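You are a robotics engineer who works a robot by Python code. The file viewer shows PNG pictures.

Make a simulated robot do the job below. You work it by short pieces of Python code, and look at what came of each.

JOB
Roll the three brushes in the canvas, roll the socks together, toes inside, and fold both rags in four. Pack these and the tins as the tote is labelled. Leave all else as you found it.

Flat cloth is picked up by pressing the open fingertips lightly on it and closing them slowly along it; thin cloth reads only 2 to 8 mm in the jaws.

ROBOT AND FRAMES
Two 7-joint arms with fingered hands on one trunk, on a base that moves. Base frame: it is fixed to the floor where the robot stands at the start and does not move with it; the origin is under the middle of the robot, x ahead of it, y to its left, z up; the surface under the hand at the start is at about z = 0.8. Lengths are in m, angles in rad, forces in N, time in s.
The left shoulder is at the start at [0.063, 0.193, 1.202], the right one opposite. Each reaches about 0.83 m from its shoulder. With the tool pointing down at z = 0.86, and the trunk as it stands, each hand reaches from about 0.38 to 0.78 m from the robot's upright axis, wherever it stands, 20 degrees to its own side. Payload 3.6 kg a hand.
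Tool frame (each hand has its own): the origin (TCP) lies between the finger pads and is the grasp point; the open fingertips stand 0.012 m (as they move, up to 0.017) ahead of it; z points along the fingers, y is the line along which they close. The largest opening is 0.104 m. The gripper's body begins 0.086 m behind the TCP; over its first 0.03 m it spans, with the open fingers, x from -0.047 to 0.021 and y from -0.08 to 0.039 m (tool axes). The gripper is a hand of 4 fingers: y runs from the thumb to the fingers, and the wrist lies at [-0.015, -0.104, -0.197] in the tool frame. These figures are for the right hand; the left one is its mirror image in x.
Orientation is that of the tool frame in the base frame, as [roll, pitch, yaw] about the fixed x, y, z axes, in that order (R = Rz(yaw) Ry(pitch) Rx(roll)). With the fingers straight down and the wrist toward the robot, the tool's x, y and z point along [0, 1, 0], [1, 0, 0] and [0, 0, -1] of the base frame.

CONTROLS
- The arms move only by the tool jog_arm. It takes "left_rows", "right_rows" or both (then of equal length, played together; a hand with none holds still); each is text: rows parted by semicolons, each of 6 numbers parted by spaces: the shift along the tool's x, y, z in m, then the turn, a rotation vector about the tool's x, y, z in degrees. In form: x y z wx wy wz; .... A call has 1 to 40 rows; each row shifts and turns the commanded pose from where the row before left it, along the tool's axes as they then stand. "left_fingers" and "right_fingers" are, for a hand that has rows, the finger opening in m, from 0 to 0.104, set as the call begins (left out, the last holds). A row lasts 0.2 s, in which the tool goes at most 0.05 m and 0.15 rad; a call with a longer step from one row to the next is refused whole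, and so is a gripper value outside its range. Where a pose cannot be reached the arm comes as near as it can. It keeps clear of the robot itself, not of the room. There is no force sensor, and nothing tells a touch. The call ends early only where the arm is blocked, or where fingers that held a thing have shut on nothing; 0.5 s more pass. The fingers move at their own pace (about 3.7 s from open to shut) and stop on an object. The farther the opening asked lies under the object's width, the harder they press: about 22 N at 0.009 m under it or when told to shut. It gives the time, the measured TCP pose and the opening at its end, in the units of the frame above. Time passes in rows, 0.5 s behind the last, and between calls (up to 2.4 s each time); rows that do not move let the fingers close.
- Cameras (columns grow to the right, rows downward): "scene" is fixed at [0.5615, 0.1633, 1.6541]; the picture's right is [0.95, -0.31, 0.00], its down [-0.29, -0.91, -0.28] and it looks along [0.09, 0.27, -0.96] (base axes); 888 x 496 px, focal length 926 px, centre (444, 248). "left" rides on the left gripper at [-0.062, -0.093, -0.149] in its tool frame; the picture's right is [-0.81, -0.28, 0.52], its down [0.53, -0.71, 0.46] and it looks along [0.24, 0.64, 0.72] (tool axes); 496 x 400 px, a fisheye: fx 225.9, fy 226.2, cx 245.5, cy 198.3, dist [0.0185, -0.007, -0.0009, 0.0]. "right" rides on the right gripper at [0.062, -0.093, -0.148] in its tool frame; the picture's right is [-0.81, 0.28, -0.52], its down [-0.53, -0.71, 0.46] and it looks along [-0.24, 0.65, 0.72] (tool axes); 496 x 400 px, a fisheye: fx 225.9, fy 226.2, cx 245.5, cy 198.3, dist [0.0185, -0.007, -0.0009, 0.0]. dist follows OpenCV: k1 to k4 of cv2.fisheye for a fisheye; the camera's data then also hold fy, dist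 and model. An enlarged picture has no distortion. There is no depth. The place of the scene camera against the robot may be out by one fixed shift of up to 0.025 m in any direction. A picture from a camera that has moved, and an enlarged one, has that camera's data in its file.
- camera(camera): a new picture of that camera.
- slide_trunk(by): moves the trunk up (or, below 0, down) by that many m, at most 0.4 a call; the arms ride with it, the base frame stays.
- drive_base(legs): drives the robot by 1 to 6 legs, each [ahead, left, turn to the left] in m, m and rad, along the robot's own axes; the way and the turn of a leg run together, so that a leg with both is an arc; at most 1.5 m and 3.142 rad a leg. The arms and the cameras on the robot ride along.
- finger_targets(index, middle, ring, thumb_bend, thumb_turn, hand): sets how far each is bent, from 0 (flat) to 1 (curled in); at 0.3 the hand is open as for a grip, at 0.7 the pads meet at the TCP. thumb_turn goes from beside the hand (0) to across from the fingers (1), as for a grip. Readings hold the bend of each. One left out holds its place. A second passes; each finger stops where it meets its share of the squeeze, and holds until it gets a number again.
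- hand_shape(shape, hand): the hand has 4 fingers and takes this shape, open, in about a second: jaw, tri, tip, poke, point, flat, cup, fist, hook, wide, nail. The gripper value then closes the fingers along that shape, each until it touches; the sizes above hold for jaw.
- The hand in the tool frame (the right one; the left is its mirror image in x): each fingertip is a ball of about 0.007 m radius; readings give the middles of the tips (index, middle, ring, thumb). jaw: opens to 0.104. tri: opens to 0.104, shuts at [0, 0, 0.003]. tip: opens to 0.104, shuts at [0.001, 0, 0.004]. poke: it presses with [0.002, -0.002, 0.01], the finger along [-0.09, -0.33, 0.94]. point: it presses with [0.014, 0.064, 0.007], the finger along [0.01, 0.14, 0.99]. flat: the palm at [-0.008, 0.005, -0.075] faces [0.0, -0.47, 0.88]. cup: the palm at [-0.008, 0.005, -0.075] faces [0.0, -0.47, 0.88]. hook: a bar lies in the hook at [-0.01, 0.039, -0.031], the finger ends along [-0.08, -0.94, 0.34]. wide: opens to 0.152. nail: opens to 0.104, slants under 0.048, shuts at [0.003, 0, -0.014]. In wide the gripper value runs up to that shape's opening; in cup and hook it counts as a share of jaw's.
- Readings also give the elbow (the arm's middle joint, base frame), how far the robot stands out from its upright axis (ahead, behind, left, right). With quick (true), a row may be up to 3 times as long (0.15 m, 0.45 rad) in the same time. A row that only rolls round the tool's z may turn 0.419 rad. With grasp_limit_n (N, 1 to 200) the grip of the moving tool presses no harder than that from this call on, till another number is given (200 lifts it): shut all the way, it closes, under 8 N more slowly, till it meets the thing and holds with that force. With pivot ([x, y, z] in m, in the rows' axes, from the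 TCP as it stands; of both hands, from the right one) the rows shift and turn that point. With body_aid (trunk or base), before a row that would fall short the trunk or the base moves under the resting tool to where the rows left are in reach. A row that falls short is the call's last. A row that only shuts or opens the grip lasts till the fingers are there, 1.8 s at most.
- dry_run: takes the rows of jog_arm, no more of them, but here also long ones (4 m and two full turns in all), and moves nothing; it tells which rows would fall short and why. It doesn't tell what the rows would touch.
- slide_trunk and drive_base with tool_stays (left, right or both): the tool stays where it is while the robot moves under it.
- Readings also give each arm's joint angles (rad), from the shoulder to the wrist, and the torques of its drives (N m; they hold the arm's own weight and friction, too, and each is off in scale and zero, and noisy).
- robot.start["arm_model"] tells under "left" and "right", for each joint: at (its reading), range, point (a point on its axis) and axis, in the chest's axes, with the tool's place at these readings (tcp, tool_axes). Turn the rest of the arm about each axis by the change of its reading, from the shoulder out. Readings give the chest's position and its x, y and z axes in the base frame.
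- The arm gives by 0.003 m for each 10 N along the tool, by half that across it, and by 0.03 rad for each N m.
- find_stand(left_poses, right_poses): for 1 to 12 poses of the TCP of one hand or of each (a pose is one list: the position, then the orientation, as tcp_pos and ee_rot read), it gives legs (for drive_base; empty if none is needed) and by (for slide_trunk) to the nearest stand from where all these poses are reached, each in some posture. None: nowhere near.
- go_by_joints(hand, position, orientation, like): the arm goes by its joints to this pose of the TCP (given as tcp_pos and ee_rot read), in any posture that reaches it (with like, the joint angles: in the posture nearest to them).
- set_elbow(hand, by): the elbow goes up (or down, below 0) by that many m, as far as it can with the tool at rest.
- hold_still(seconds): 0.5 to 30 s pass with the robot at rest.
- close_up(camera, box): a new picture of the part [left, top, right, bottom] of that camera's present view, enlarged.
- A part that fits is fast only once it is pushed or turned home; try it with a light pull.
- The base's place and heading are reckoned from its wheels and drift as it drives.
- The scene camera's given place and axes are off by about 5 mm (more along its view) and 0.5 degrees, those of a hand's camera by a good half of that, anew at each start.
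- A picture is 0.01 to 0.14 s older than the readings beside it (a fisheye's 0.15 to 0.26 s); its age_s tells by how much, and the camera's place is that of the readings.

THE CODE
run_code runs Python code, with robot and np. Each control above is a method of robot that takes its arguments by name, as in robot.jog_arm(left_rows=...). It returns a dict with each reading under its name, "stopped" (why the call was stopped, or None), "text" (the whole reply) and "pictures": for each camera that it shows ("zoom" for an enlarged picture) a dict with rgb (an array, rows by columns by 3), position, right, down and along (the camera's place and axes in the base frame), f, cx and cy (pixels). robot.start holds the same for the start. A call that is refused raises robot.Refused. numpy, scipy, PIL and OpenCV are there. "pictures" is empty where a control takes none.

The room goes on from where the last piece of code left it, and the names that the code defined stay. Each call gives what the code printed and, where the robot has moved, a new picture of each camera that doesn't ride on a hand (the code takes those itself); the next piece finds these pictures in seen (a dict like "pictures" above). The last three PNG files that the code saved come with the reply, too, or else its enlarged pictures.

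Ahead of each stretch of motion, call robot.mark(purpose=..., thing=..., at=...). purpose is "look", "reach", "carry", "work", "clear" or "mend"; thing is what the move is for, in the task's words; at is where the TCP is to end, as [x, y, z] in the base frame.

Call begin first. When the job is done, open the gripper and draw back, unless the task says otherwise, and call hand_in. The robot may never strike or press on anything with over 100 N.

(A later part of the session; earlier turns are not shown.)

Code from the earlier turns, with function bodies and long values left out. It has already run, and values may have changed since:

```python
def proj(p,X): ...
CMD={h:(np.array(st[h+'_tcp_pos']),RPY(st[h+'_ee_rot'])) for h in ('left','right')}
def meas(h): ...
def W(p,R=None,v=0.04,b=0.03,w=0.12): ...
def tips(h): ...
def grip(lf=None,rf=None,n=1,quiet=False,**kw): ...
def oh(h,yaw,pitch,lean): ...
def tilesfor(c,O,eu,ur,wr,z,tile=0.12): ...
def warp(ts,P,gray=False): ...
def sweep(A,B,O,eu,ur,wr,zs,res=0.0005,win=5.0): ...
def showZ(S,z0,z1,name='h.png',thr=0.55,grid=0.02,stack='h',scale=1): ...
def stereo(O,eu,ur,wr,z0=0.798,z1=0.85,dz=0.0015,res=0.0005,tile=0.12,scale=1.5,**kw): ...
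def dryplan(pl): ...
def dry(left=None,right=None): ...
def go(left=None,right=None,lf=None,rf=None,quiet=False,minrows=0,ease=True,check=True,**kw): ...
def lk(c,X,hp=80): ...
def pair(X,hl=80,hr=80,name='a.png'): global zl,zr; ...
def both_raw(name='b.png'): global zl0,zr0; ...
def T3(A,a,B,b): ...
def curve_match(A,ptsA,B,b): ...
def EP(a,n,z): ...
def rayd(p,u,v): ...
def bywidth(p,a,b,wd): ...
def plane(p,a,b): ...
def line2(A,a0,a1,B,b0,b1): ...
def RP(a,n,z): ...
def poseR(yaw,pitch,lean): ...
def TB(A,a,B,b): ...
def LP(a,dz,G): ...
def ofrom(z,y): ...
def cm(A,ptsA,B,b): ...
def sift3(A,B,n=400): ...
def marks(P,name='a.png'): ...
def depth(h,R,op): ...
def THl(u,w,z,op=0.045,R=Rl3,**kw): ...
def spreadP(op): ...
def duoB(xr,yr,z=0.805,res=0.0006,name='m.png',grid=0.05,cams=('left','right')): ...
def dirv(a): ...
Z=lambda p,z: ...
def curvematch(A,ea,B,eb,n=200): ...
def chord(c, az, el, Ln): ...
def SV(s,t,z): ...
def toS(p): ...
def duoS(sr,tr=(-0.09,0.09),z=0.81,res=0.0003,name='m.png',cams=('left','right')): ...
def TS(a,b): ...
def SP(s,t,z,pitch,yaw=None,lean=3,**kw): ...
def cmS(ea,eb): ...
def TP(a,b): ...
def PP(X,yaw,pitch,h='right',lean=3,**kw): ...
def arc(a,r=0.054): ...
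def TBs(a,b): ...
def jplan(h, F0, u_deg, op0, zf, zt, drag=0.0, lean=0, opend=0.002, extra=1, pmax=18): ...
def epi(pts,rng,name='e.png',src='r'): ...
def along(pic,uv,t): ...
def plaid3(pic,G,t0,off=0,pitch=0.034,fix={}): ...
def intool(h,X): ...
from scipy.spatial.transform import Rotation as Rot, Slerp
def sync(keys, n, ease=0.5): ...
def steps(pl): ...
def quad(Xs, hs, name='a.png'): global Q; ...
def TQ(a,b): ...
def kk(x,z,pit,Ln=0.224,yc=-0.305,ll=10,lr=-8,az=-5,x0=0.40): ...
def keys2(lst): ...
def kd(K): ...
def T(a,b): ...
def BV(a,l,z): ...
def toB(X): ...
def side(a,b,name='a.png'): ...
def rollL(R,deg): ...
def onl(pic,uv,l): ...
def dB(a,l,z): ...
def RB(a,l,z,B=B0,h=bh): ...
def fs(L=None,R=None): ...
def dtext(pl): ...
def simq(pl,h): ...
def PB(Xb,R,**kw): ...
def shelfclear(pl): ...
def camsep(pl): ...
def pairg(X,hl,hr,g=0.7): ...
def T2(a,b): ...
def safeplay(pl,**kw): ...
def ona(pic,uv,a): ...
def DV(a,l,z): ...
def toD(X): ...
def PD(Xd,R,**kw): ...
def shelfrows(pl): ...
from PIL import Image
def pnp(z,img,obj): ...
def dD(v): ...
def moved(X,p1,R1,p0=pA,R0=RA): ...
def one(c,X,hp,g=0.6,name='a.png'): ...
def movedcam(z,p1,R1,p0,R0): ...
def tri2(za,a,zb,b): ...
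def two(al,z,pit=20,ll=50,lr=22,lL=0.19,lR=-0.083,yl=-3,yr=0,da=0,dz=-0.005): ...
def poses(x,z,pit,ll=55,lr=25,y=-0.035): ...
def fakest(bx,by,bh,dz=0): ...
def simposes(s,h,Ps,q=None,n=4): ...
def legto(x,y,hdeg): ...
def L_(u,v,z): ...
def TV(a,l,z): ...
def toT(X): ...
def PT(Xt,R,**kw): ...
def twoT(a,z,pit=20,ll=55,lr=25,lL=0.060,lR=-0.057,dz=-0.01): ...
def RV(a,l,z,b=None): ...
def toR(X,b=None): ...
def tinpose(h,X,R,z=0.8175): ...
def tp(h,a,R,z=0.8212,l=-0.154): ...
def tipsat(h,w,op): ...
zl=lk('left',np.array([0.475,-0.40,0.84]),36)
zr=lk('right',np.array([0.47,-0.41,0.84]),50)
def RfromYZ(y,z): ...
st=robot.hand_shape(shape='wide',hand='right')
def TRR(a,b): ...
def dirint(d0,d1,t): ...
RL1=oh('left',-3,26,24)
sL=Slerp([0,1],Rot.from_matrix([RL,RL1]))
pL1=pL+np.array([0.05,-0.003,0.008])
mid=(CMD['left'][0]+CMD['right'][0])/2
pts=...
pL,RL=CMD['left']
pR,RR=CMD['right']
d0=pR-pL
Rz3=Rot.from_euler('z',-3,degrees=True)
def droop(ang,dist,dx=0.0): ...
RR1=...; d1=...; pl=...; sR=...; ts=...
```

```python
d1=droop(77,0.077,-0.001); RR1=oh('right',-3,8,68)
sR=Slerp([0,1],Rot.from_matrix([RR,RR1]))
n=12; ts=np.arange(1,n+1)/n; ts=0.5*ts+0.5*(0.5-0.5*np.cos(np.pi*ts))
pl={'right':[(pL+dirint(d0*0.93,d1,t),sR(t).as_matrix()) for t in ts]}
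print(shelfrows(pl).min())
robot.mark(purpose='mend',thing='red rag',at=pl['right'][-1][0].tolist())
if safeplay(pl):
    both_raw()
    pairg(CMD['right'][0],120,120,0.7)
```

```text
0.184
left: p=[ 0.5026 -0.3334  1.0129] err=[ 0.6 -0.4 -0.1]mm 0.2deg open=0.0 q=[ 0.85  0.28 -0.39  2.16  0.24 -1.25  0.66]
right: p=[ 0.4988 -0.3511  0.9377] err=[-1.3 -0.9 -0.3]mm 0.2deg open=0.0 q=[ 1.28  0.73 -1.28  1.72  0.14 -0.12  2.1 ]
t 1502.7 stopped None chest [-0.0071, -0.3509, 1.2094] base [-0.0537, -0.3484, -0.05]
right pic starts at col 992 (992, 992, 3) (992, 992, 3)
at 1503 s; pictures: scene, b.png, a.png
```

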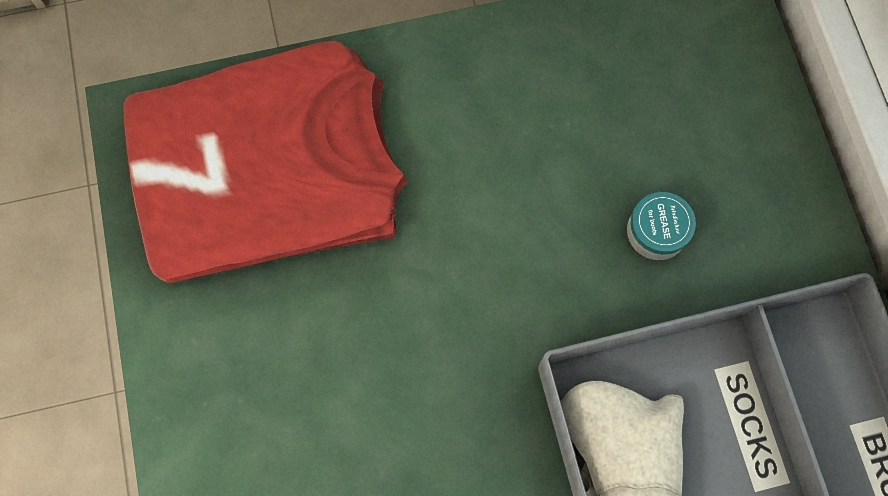

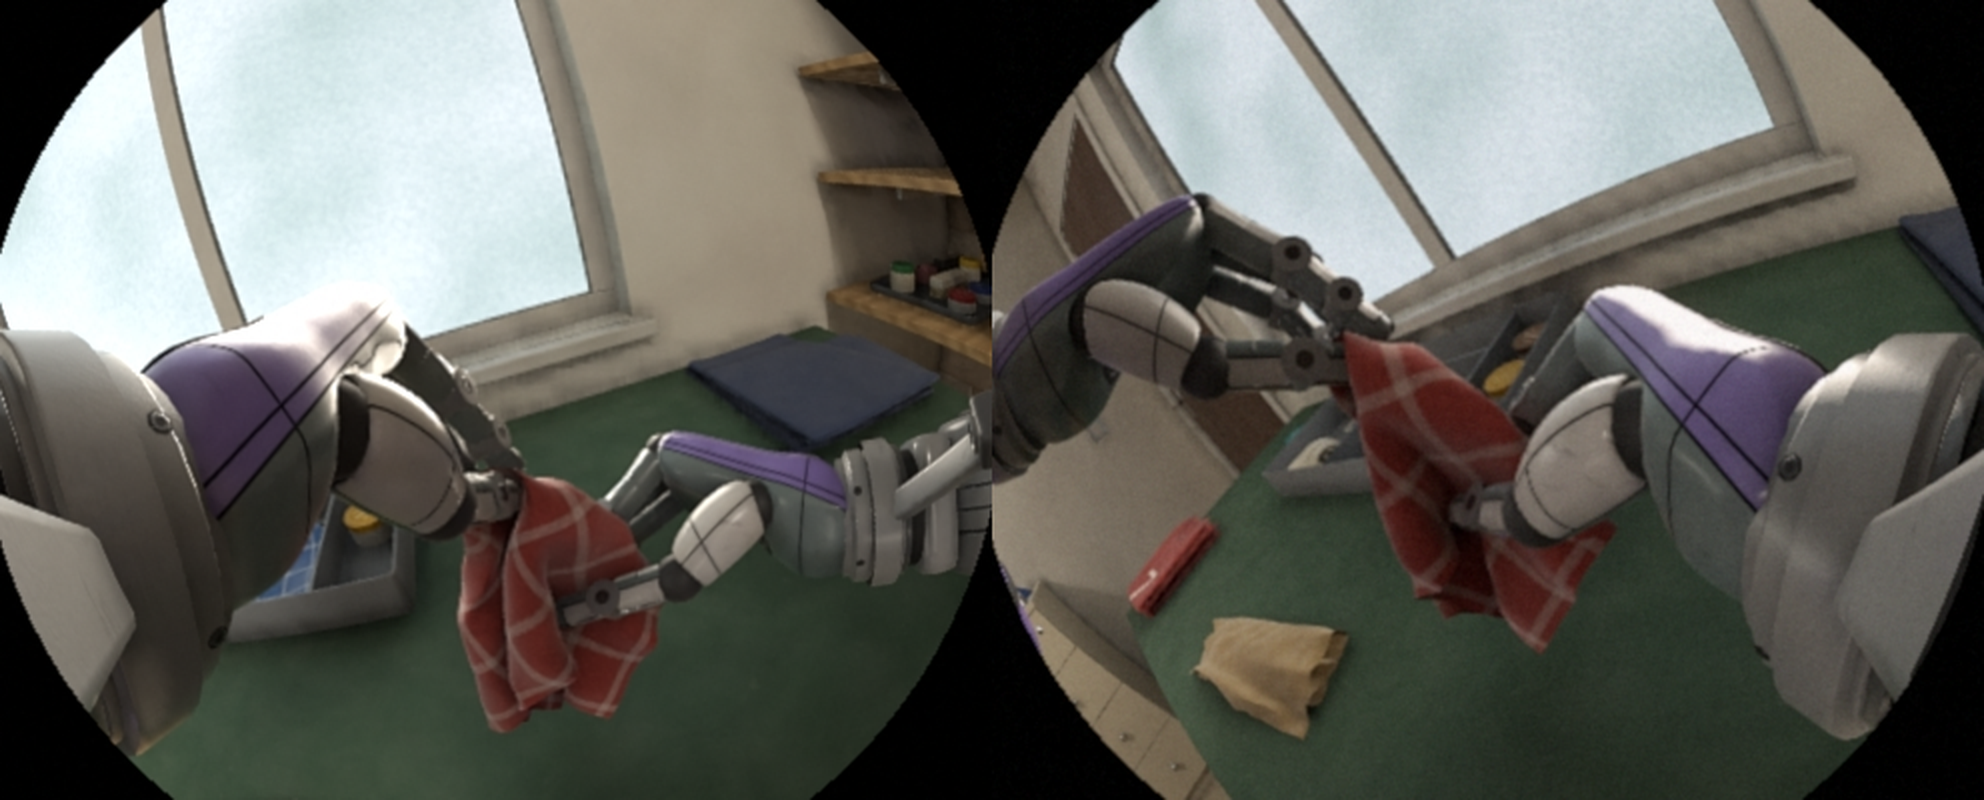

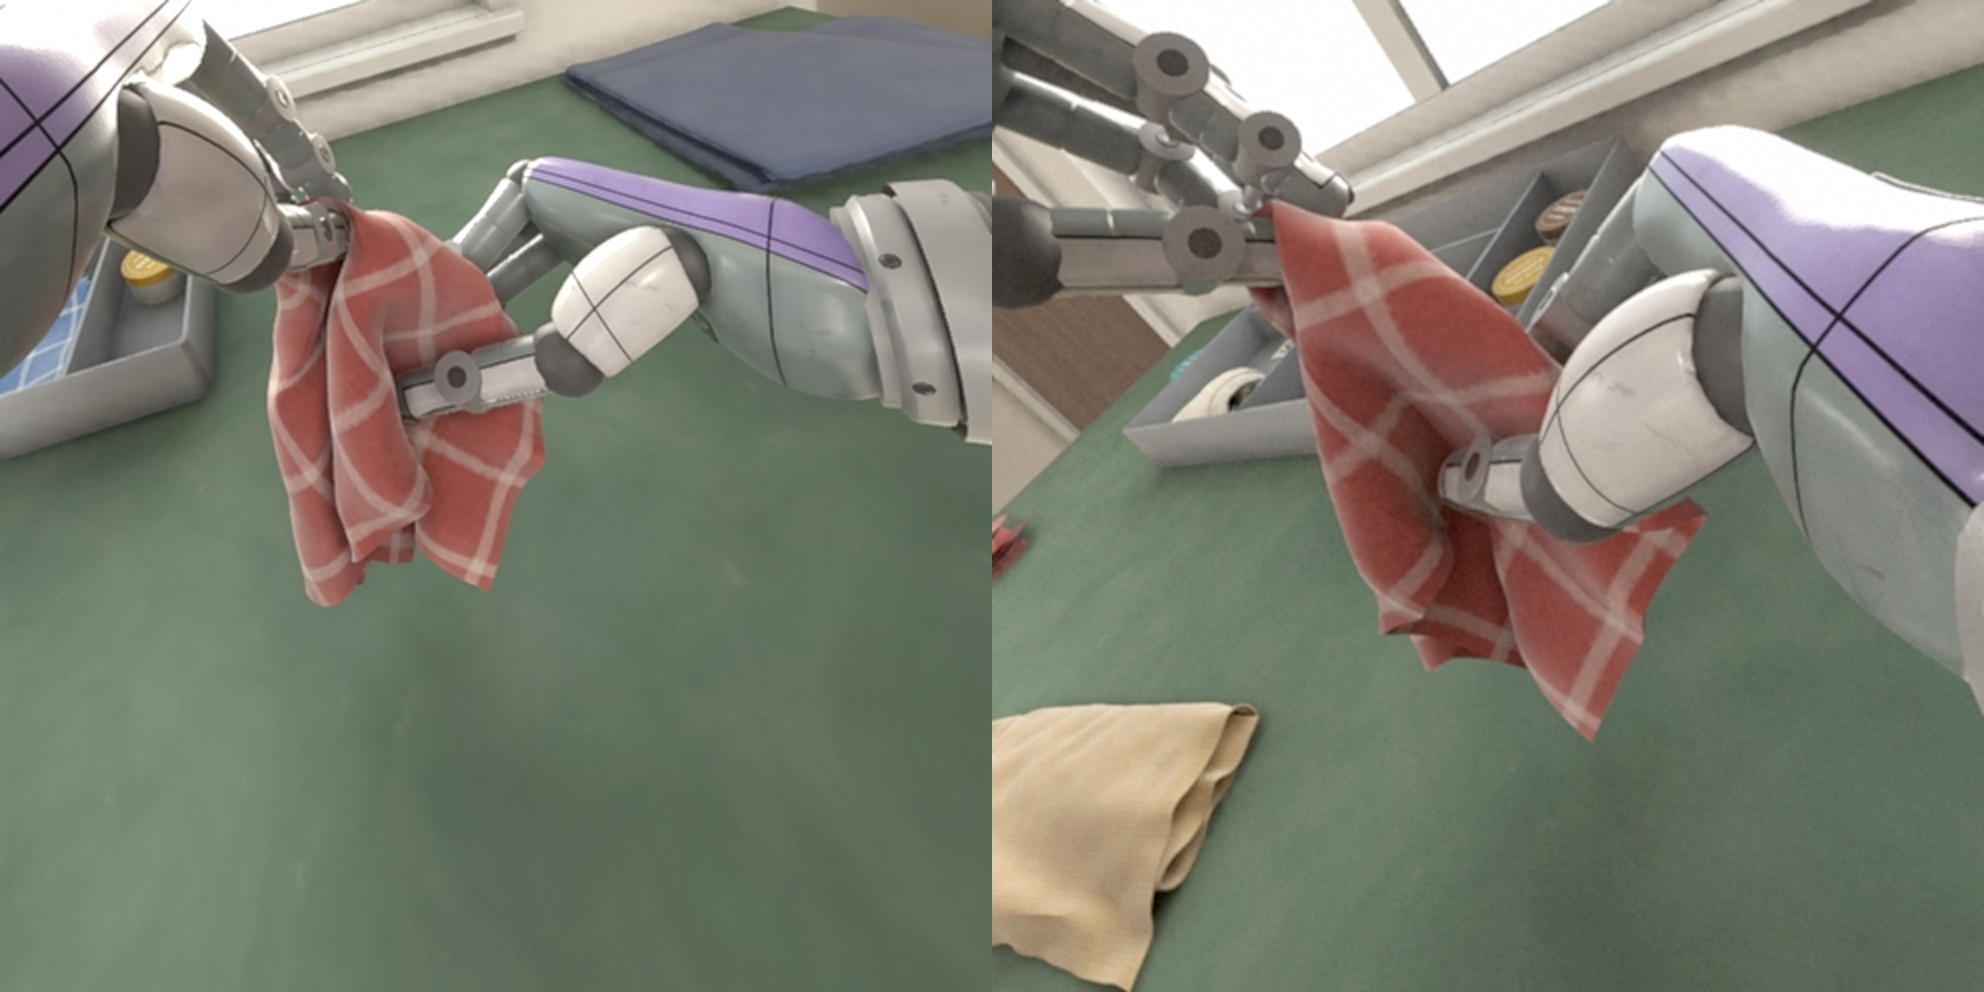

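```python
grip(rf=0.018,n=3)
print(st['right_fingertips'])
pairg(CMD['right'][0],100,100,0.6)
```

```text
left: p=[ 0.5025 -0.3334  1.0129] err=[ 0.5 -0.4 -0.1]mm 0.2deg open=0.0 q=[ 0.85  0.28 -0.39  2.16  0.24 -1.25  0.66]
right: p=[ 0.4989 -0.3512  0.9378] err=[-1.2 -1.  -0.2]mm 0.2deg open=0.0185 q=[ 1.28  0.73 -1.28  1.72  0.14 -0.12  2.1 ]
t 1504.7 stopped None chest [-0.0072, -0.3509, 1.2094] base [-0.0537, -0.3484, -0.05]
[[0.0063, 0.0156, 0.003], [-0.0105, 0.0153, 0.003], [-0.0282, 0.013, 0.0006], [0.0006, -0.0083, 0.0012]]
right pic starts at col 992 (992, 992, 3) (992, 992, 3)
at 1505 s; pictures: scene, a.png
```

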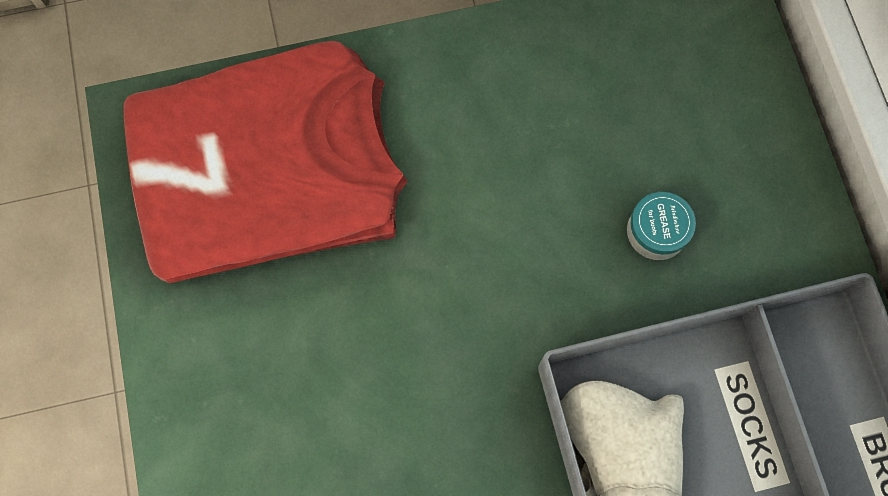

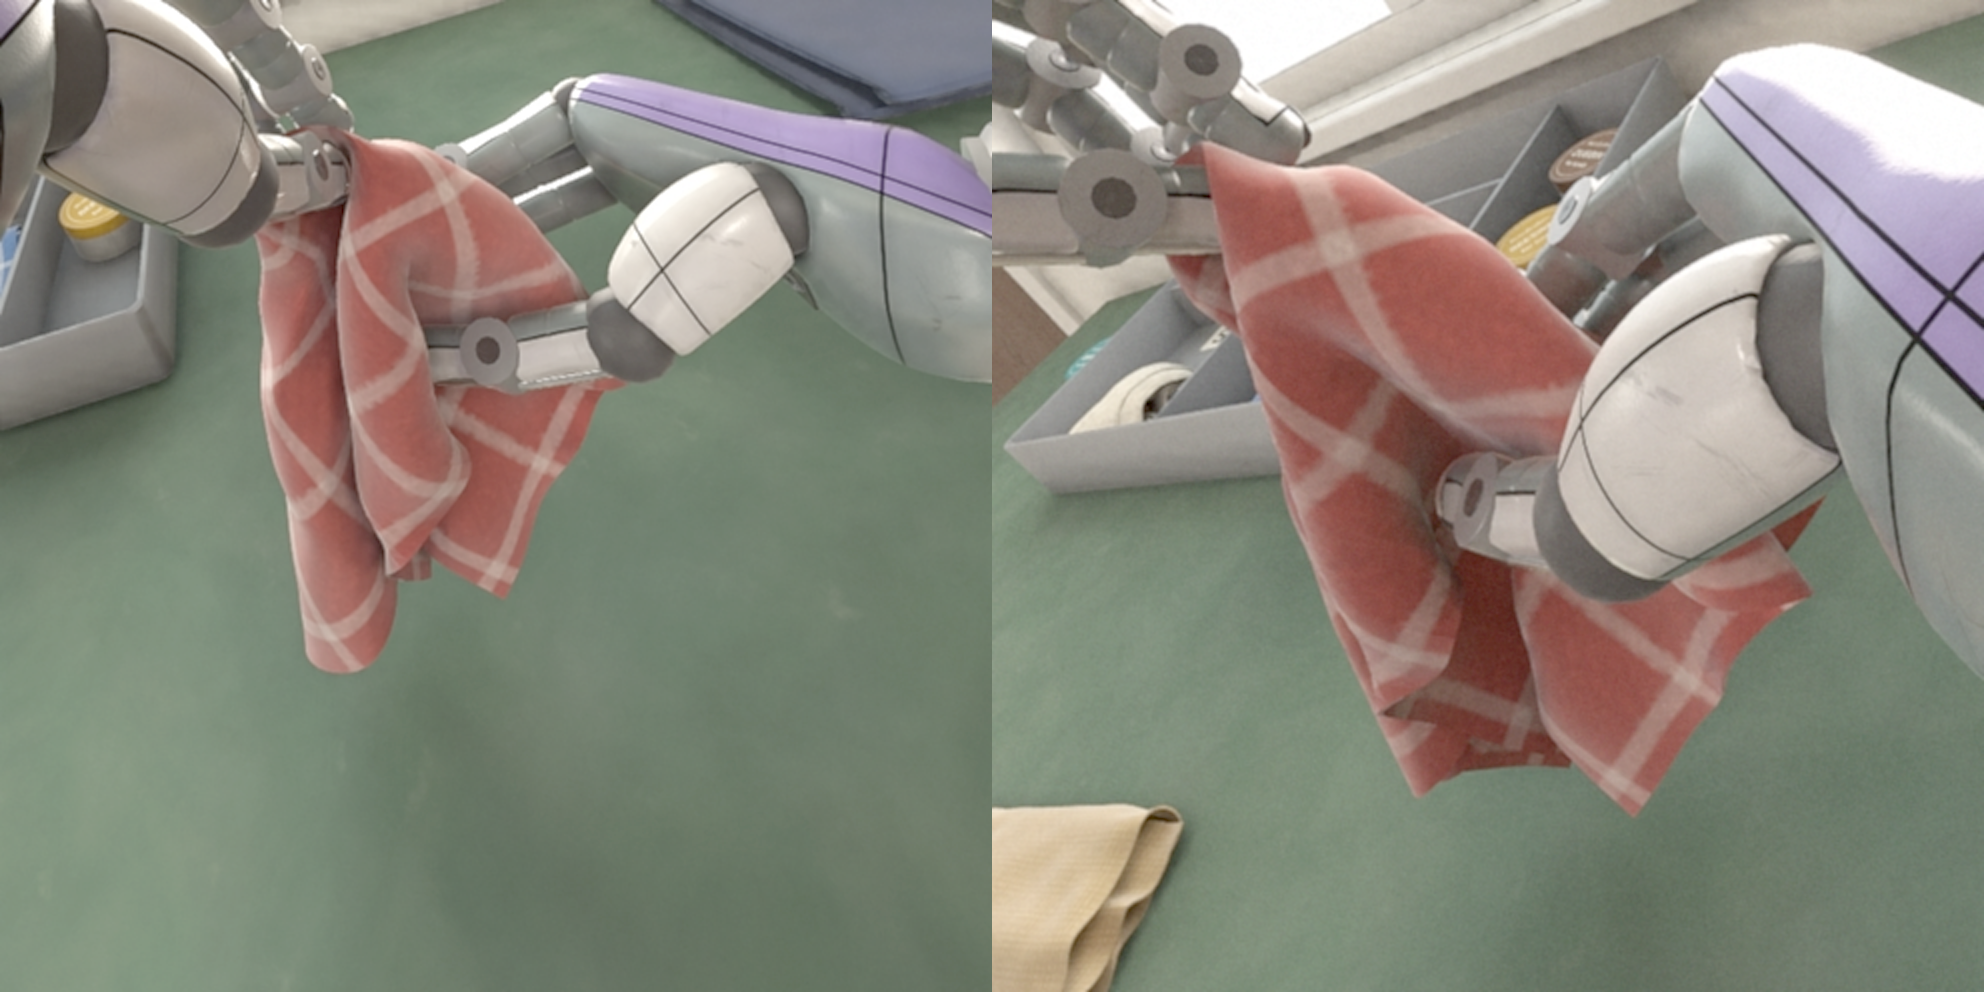

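```python
pts=[('x11',(447,192),(1335,243)),('crest1',(472,176),(1462,226)),('x21',(465,295),(1472,415)),('crest2',(570,266),(1585,392)),('x12',(418,342),(1350,455)),('corner',(507,597),(1640,815)),('xc2',(543,462),(1700,685)),('M',(627,383),(1810,596)),('x3',(447,412),(1535,580)),('spine end?',(392,575),(1378,714))]
for nm,a,b in pts:
    X,e=TBs(a,b); print(nm,(X-pL).round(3),e,intool('right',X))
print('left pinch',intool('right',pL))
r=robot.camera(camera='right'); print(r.get('right_fingertips'), r.get('right_opening'))
print([k for k in st if 'right' in k])
```

```text
x11 [-0.018 -0.031 -0.014] [0.0003 0.0003] [ 0.0524 -0.0064 -0.0368]
crest1 [-0.003 -0.043 -0.025] [0.0001 0.0001] [ 0.036   0.007  -0.0427]
x21 [-0.015 -0.031 -0.055] [0.0008 0.0008] [ 0.0147 -0.0092 -0.0211]
crest2 [-0.022 -0.059 -0.05 ] [0.0001 0.0001] [ 0.0091 -0.0142 -0.0498]
x12 [-0.027 -0.012 -0.049] [0.0002 0.0002] [ 0.0287 -0.0216 -0.0076]
corner [-0.034 -0.017 -0.158] [0.0001 0.0001] [-0.0732 -0.0438  0.0275]
xc2 [-0.021 -0.042 -0.129] [0.001 0.001] [-0.0576 -0.0248 -0.005 ]
M [-0.02  -0.073 -0.107] [0.0009 0.0009] [-0.0484 -0.0198 -0.0419]
x3 [-0.014 -0.018 -0.1  ] [0.0019 0.0019] [-0.0217 -0.0158  0.0076]
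spine end? [-0.044  0.013 -0.104] [0.0002 0.0002] [-0.01   -0.0476  0.0345]
left pinch [ 0.0752  0.0114 -0.0117]
None None
['right_tcp_pos', 'right_ee_rot', 'right_opening', 'right_shape', 'right_bend', 'right_fingertips', 'right_joint angles', 'right_joint torques', 'right_elbow', "right joints allow a turn about the tool's z of"]
at 1505 s; pictures: none, as the robot has not moved
```

```python
pR,RR=CMD['right']
tgt=pR+RR@np.array([-0.016,-0.004,-0.026])
robot.mark(purpose='mend',thing='red rag',at=tgt.tolist())
pl=sync({'right':[W(tgt,RR)]},8)
safeplay(pl,rf=0.026)
print(st['right_fingertips'])
pairg(CMD['right'][0]+RR@np.array([0.01,0,0.01]),100,100,0.6)
```

```text
left: p=[ 0.5025 -0.3334  1.0129] err=[ 0.5 -0.4 -0.1]mm 0.2deg open=0.0 q=[ 0.85  0.28 -0.39  2.16  0.24 -1.25  0.66]
right: p=[ 0.4942 -0.3813  0.932 ] err=[-1.1 -1.2 -0.4]mm 0.2deg open=0.025 q=[ 1.26  0.8  -1.28  1.73  0.16 -0.05  2.1 ]
t 1507.3 stopped None chest [-0.0072, -0.3509, 1.2094] base [-0.0537, -0.3484, -0.05]
[[0.0058, 0.0205, 0.0041], [-0.0112, 0.0196, 0.0042], [-0.0283, 0.0199, -0.0001], [0.0007, -0.0211, 0.0032]]
right pic starts at col 992 (992, 992, 3) (992, 992, 3)
at 1508 s; pictures: scene, a.png
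```

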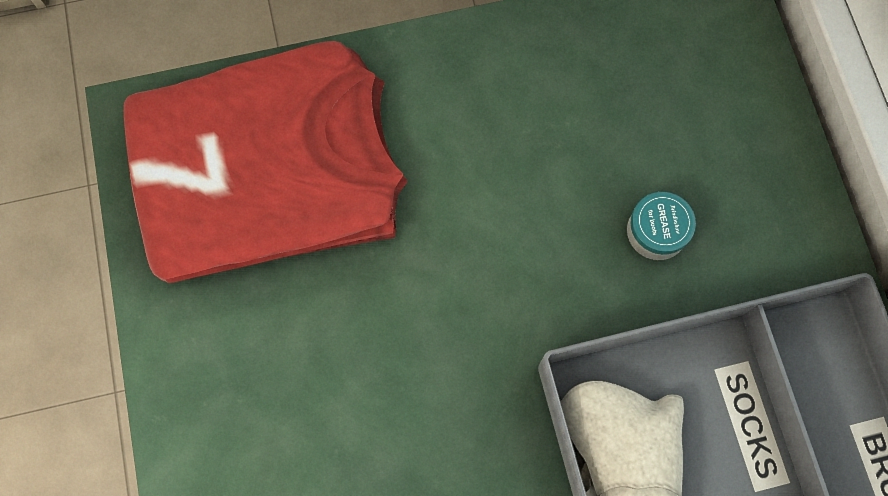

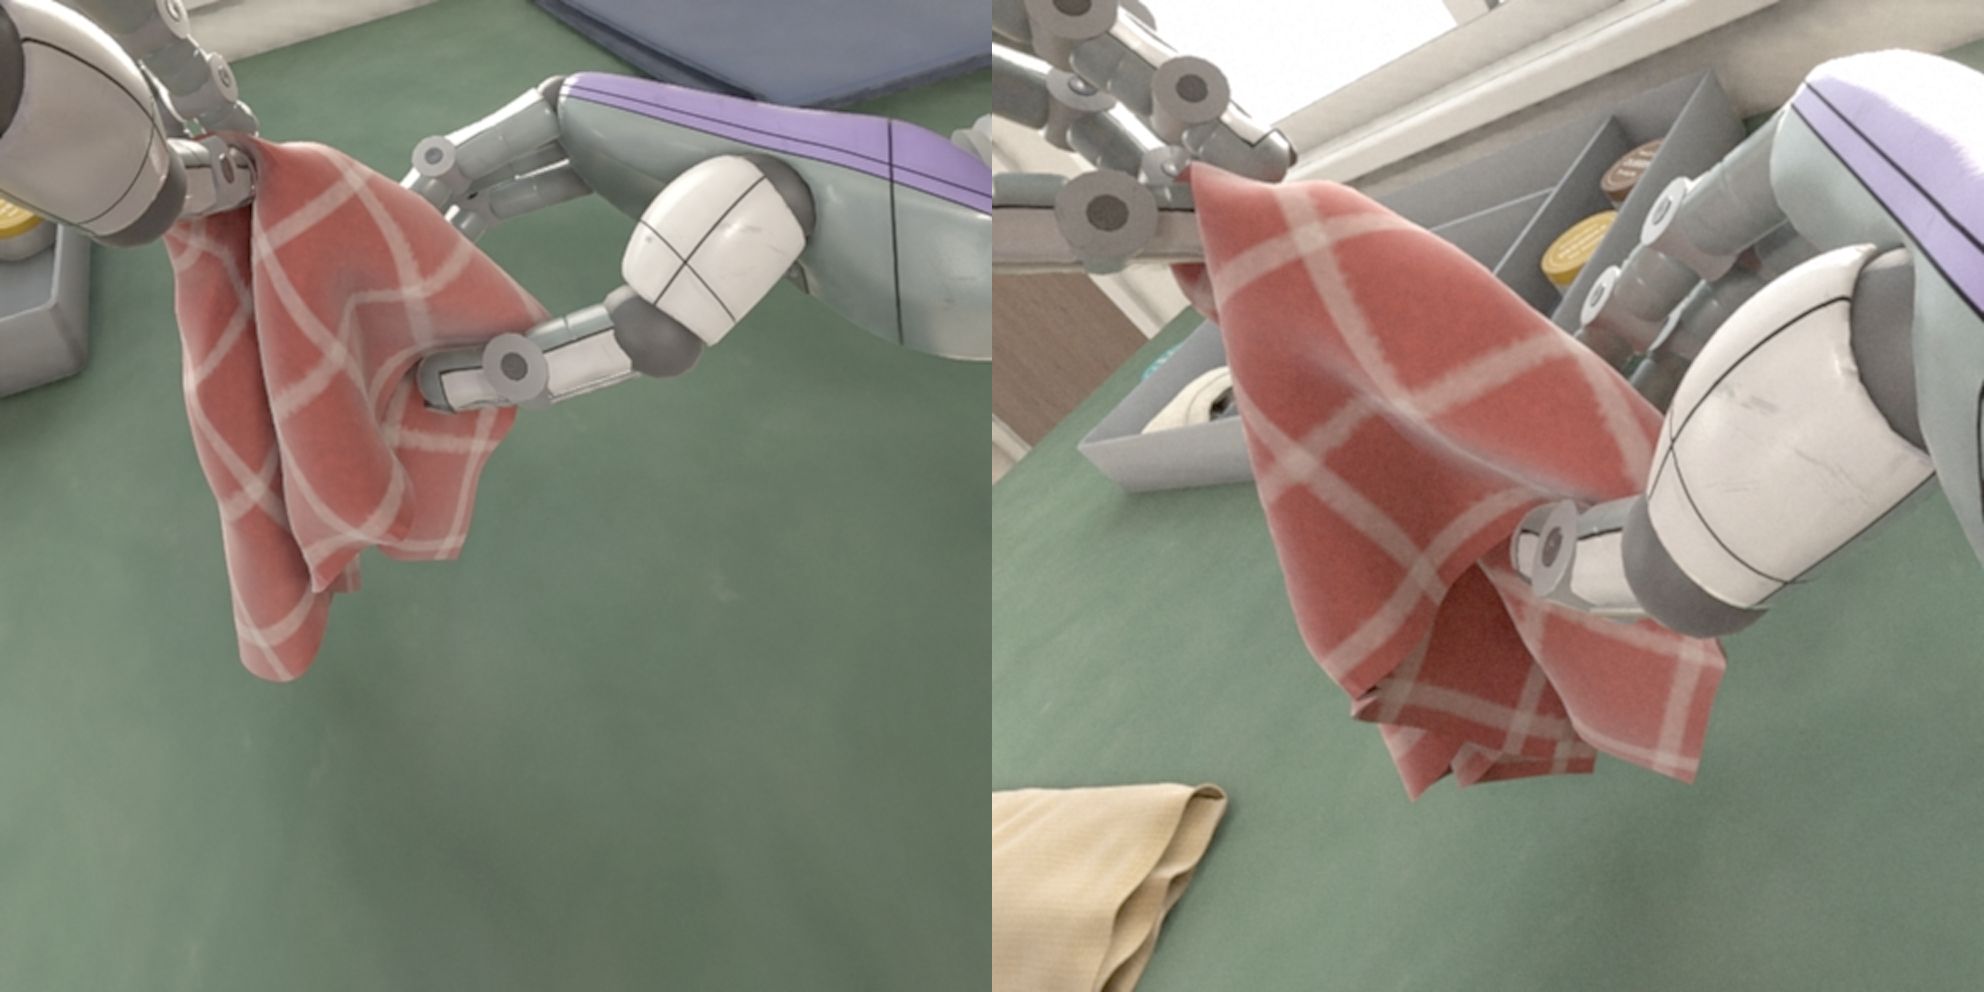

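```python
pts=[('x11',(355,183),(1308,237)),('crest1',(378,172),(1420,220)),('x21',(417,291),(1412,405)),('crest2',(473,248),(1570,342)),('crest3',(550,320),(1655,440)),('x12',(340,358),(1295,465)),('x22',(385,418),(1425,568)),('corner',(457,558),(1693,780)),('xc2',(480,445),(1690,652)),('x3',(392,436),(1545,607))]
for nm,a,b in pts:
    X,e=TBs(a,b); print(nm,(X-pL).round(3),e,intool('right',X))
print('left pinch',intool('right',pL))
pR,RR=CMD['right']
z1=one('right',pR+RR@np.array([0,0.01,-0.03]),45,0.5,'a.png')
z2=one('left',pR+RR@np.array([0,0.01,-0.02]),45,0.5,'b.png')
```

```text
x11 [-0.017 -0.034 -0.012] [0.0004 0.0004] [ 0.0689 -0.0011 -0.0141]
crest1 [-0.004 -0.045 -0.022] [0.0008 0.0008] [ 0.0538  0.011  -0.0198]
x21 [-0.029 -0.041 -0.044] [0.0001 0.0001] [ 0.038  -0.0168 -0.0099]
crest2 [-0.014 -0.066 -0.051] [0.0018 0.0018] [ 0.0206 -0.0024 -0.0292]
crest3 [-0.029 -0.078 -0.068] [0.0047 0.0047] [ 0.002  -0.0185 -0.0357]
x12 [-0.037 -0.014 -0.045] [0.0003 0.0003] [ 0.0482 -0.0269  0.0143]
x22 [-0.036 -0.022 -0.077] [0.0005 0.0005] [ 0.016  -0.03    0.0184]
corner [-0.033 -0.037 -0.162] [0.0004 0.0004] [-0.0685 -0.0375  0.037 ]
xc2 [-0.025 -0.055 -0.125] [0.0002 0.0002] [-0.0412 -0.0238  0.0076]
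x3 [-0.024 -0.027 -0.107] [0.001 0.001] [-0.0147 -0.0214  0.0267]
left pinch [0.0912 0.0154 0.0143]
at 1508 s; pictures: a.png, b.png
```

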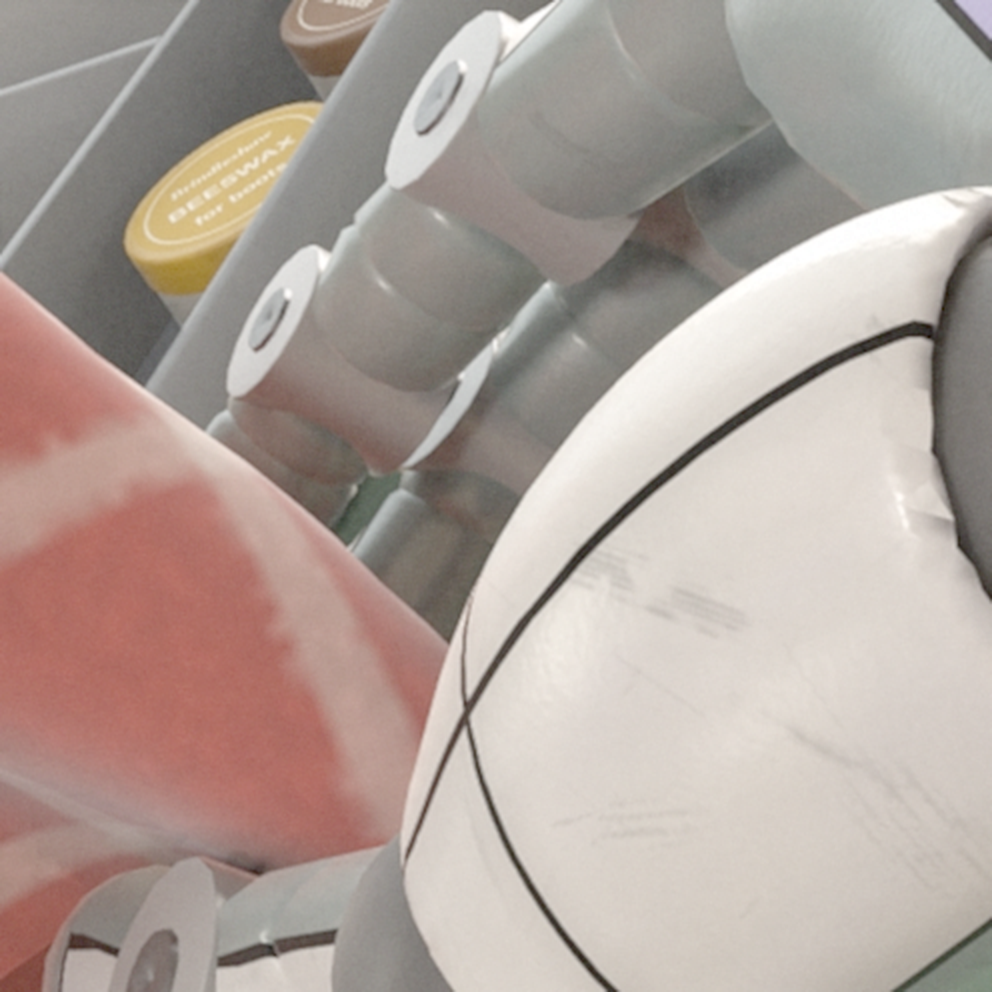

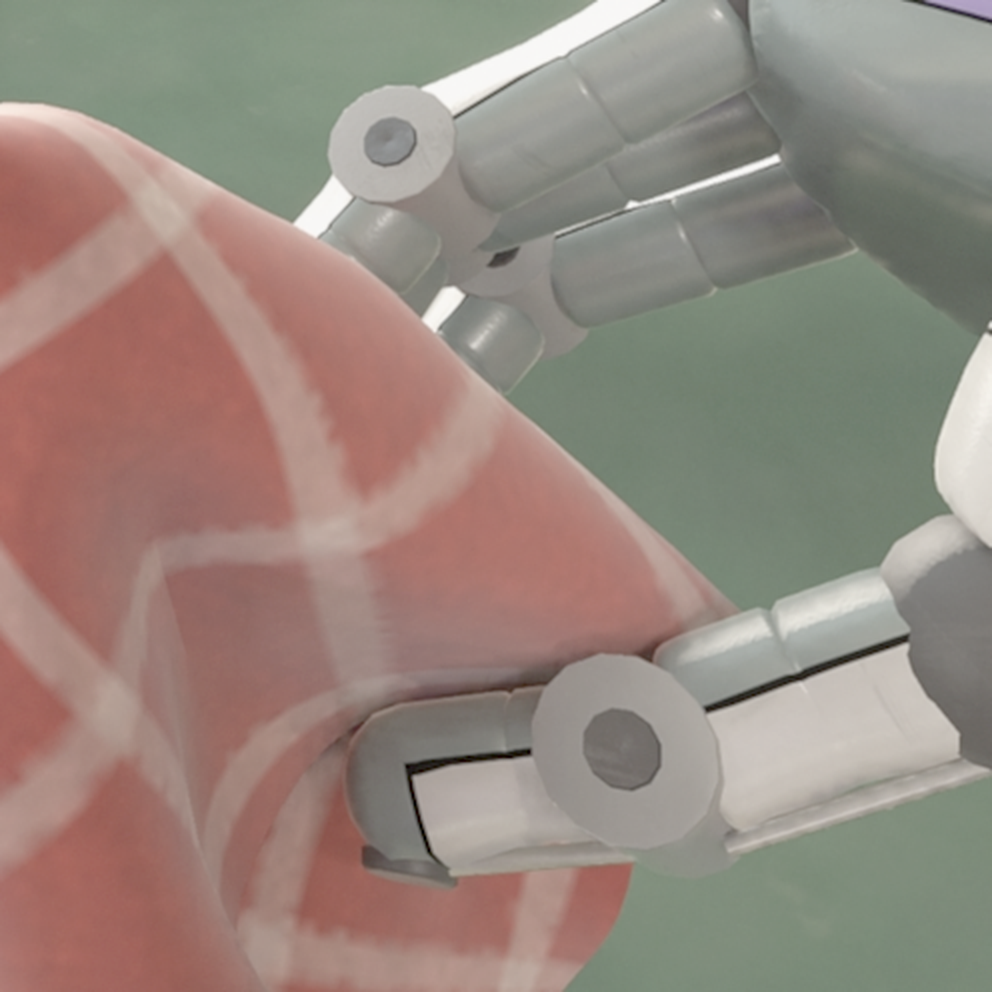

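```python
pR,RR=CMD['right']
for ang in (18,25):
    R2=RR@Rot.from_euler('x',ang,degrees=True).as_matrix()
    pl=sync({'right':[W(pR+RR@np.array([0,0.003,0.002]),R2)]},7)
    print(ang,R2.round(2).tolist(),dtext(pl),camsep(pl)); print(simq(pl,'right').round(2)[[1,3,-1]]); print(shelfrows(pl).min())
print([ (j['range']) for j in robot.start['arm_model']['right']['joints']] if 'joints' in robot.start['arm_model']['right'] else robot.start['arm_model']['right'].keys())
```

```text
18 [[-0.11, 0.97, -0.21], [0.38, 0.24, 0.89], [0.92, 0.02, -0.4]] ['every row is in reach'] 0.1935311733385677
[[ 1.4   0.81 -1.44  1.67  0.2   0.04  2.14  0.    0.  ]
 [ 1.6   0.78 -1.66  1.58  0.22  0.18  2.25  0.    0.  ]
 [ 1.75  0.72 -1.84  1.46  0.19  0.37  2.38  0.    0.  ]]
0.198
25 [[-0.11, 0.94, -0.33], [0.38, 0.34, 0.86], [0.92, -0.03, -0.4]] ['every row is in reach'] 0.19450590301274803
[[ 1.46  0.8  -1.5   1.65  0.21  0.07  2.17  0.    0.  ]
 [ 1.69  0.75 -1.77  1.52  0.2   0.28  2.33  0.    0.  ]
 [ 1.82  0.64 -1.95  1.33  0.15  0.55  2.49  0.    0.  ]]
0.197
dict_keys(['at', 'range', 'point', 'axis', 'slides', 'tcp', 'tool_axes'])
at 1508 s; pictures: scene
```

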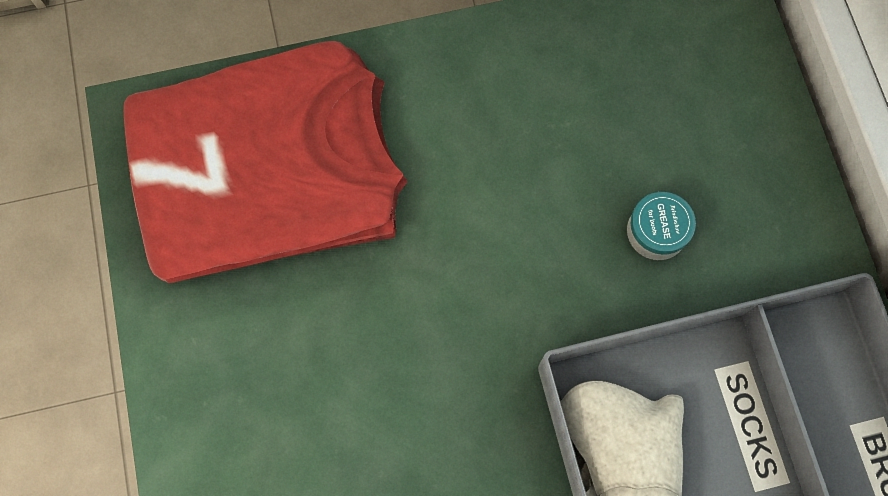

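```python
R2=RR@Rot.from_euler('x',20,degrees=True).as_matrix()
tgt=pR+RR@np.array([0,0.004,0.002])
robot.mark(purpose='mend',thing='red rag',at=tgt.tolist())
pl=sync({'right':[W(tgt,R2)]},7)
safeplay(pl)
pairg(CMD['right'][0]+R2@np.array([0.01,0,0.0]),90,90,0.55)
```

```text
left: p=[ 0.5026 -0.3334  1.0129] err=[ 0.6 -0.4 -0.1]mm 0.2deg open=0.0 q=[ 0.85  0.28 -0.39  2.16  0.24 -1.25  0.66]
right: p=[ 0.4984 -0.3796  0.9315] err=[-1.  -1.1 -0.7]mm 0.2deg open=0.0252 q=[ 1.78  0.7  -1.9   1.43  0.21  0.41  2.39]
t 1509.3 stopped None chest [-0.007, -0.3508, 1.2094] base [-0.0537, -0.3484, -0.05]
right pic starts at col 992 (992, 992, 3) (992, 992, 3)
at 1510 s; pictures: scene, a.png
```

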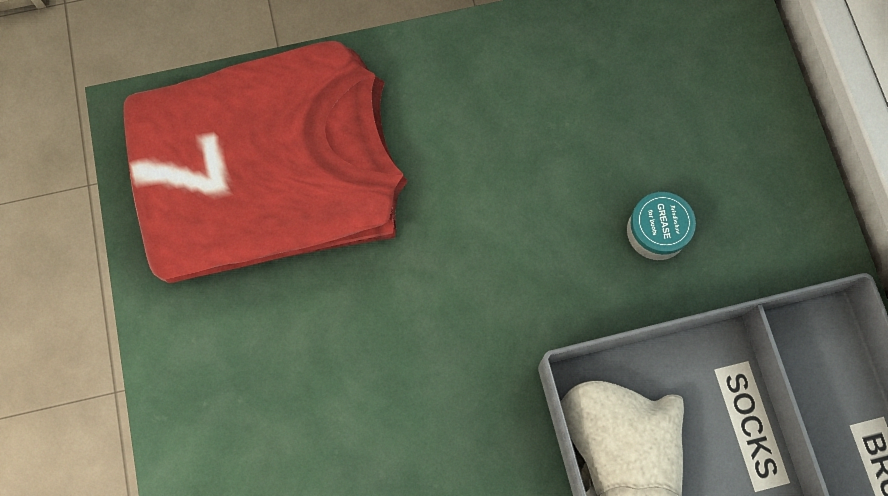

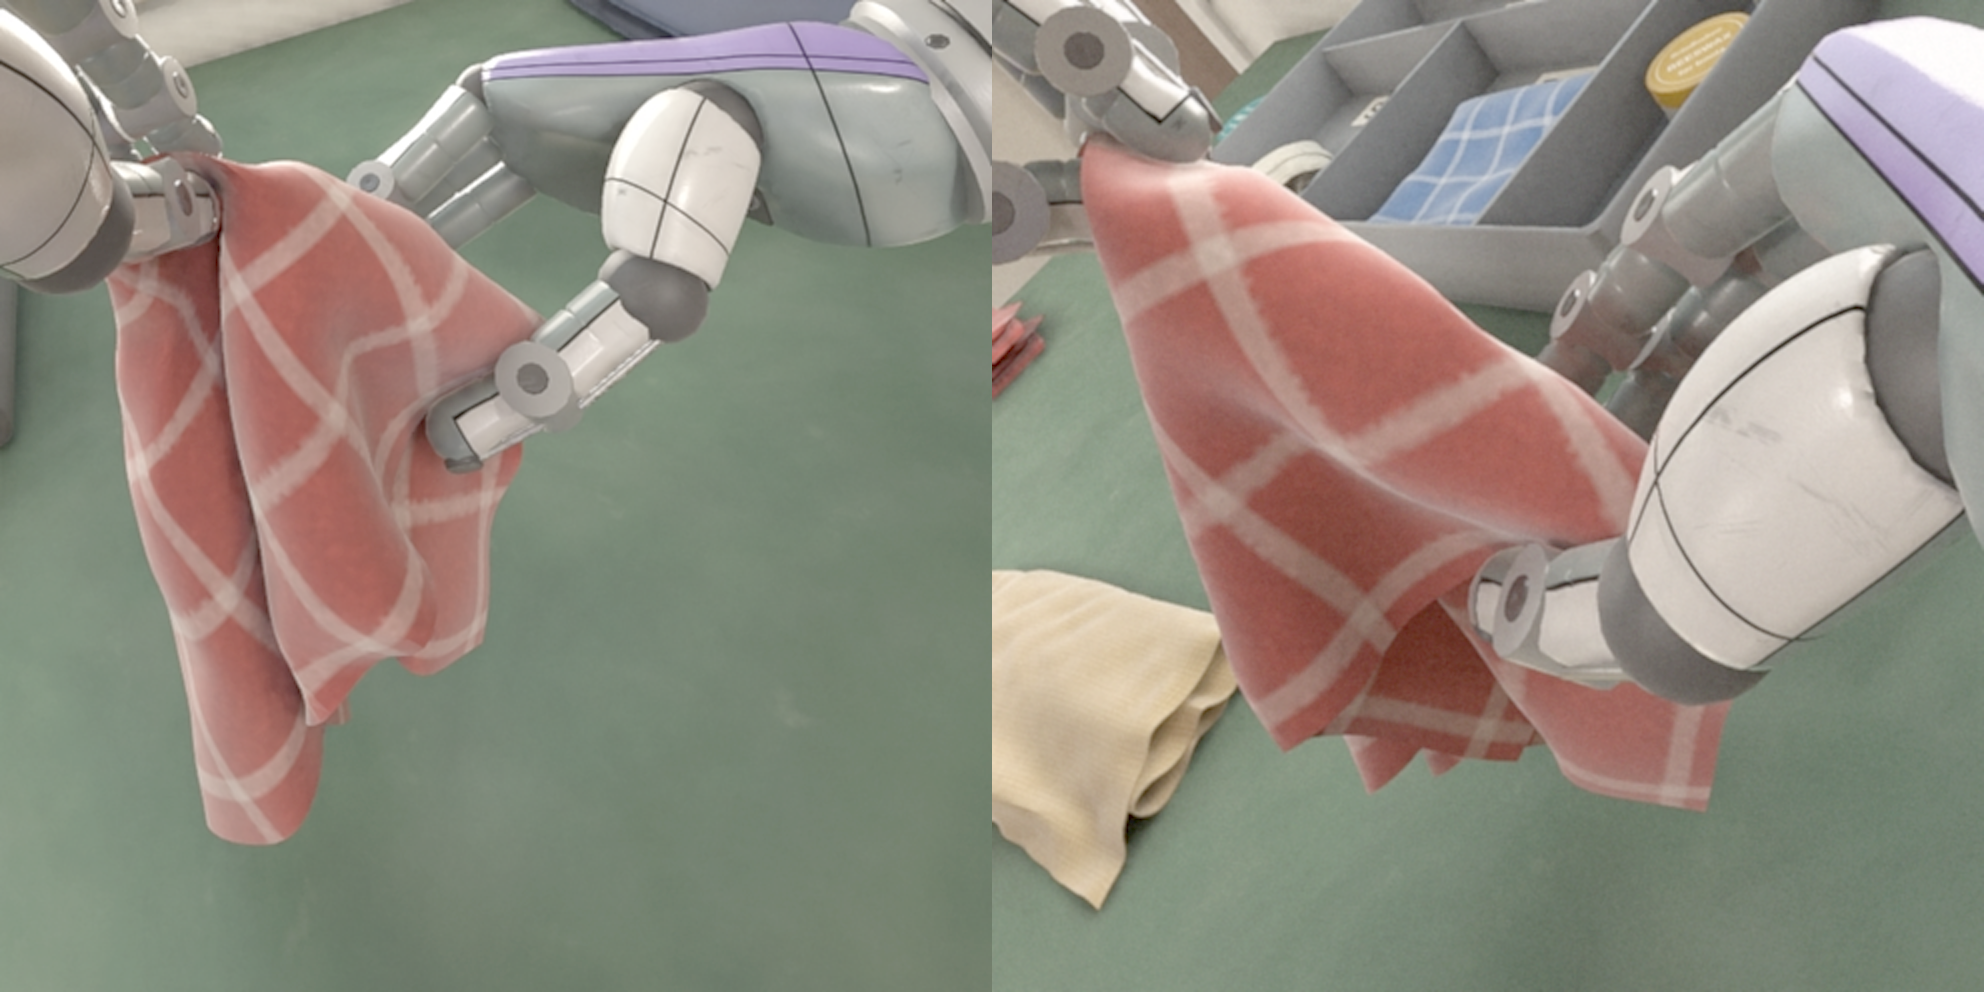

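```python
p,R=meas('right')
im=Image.open('a.png').convert('RGB')
from PIL import ImageDraw
d=ImageDraw.Draw(im)
def mk(X,col,txt=''):
    for z,off in ((zl,0),(zr,992)):
        u,v=np.ravel(proj(z,np.array(X)))[:2]; u=2*u+off; v=2*v
        d.ellipse([u-4,v-4,u+4,v+4],fill=col); d.text((u+6,v-6),txt,fill=col)
for t in st['right_fingertips']: mk(p+R@np.array(t),(0,255,0))
for zz in (0.004,-0.01,-0.02,-0.03):
    for xx in (0.04,0.02,0.0,-0.02): mk(p+R@np.array([xx,0.008,zz]),(0,0,255),f'{zz}' if xx==0.04 else '')
im.save('a.png')
pts=[('x11',(341,195),(1213,255)),('x21',(425,325),(1340,450)),('crest2',(470,262),(1525,368)),('x12',(338,415),(1215,505)),('x22',(385,480),(1368,612)),('corner',(484,643),(1707,808)),('spineend',(310,722),(1285,748)),('low',(275,843),(1372,792)),('c2',(350,720),(1520,758))]
for nm,a,b in pts:
    X,e=TBs(a,b); print(nm,(X-pL).round(3),e,intool('right',X))
```

```text
x11 [-0.014 -0.036 -0.01 ] [0.0001 0.0001] [ 0.0695 -0.008  -0.0168]
x21 [-0.025 -0.045 -0.042] [0.0007 0.0007] [ 0.0381 -0.0216 -0.0093]
crest2 [-0.006 -0.067 -0.048] [0.0025 0.0025] [ 0.0223 -0.0086 -0.0315]
x12 [-0.037 -0.018 -0.044] [0.0002 0.0002] [ 0.0479 -0.0261  0.018 ]
x22 [-0.035 -0.027 -0.075] [0.0017 0.0017] [ 0.0162 -0.0264  0.0222]
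corner [-0.028 -0.046 -0.163] [0.0008 0.0008] [-0.0727 -0.0245  0.0382]
spineend [-0.059  0.007 -0.101] [0.0015 0.0015] [ 0.0077 -0.0402  0.0682]
low [-0.057  0.024 -0.142] [0.0002 0.0002] [-0.0238 -0.0338  0.0986]
c2 [-0.036 -0.003 -0.153] [0.0007 0.0007] [-0.046  -0.0207  0.0744]
at 1510 s; pictures: a.png
```

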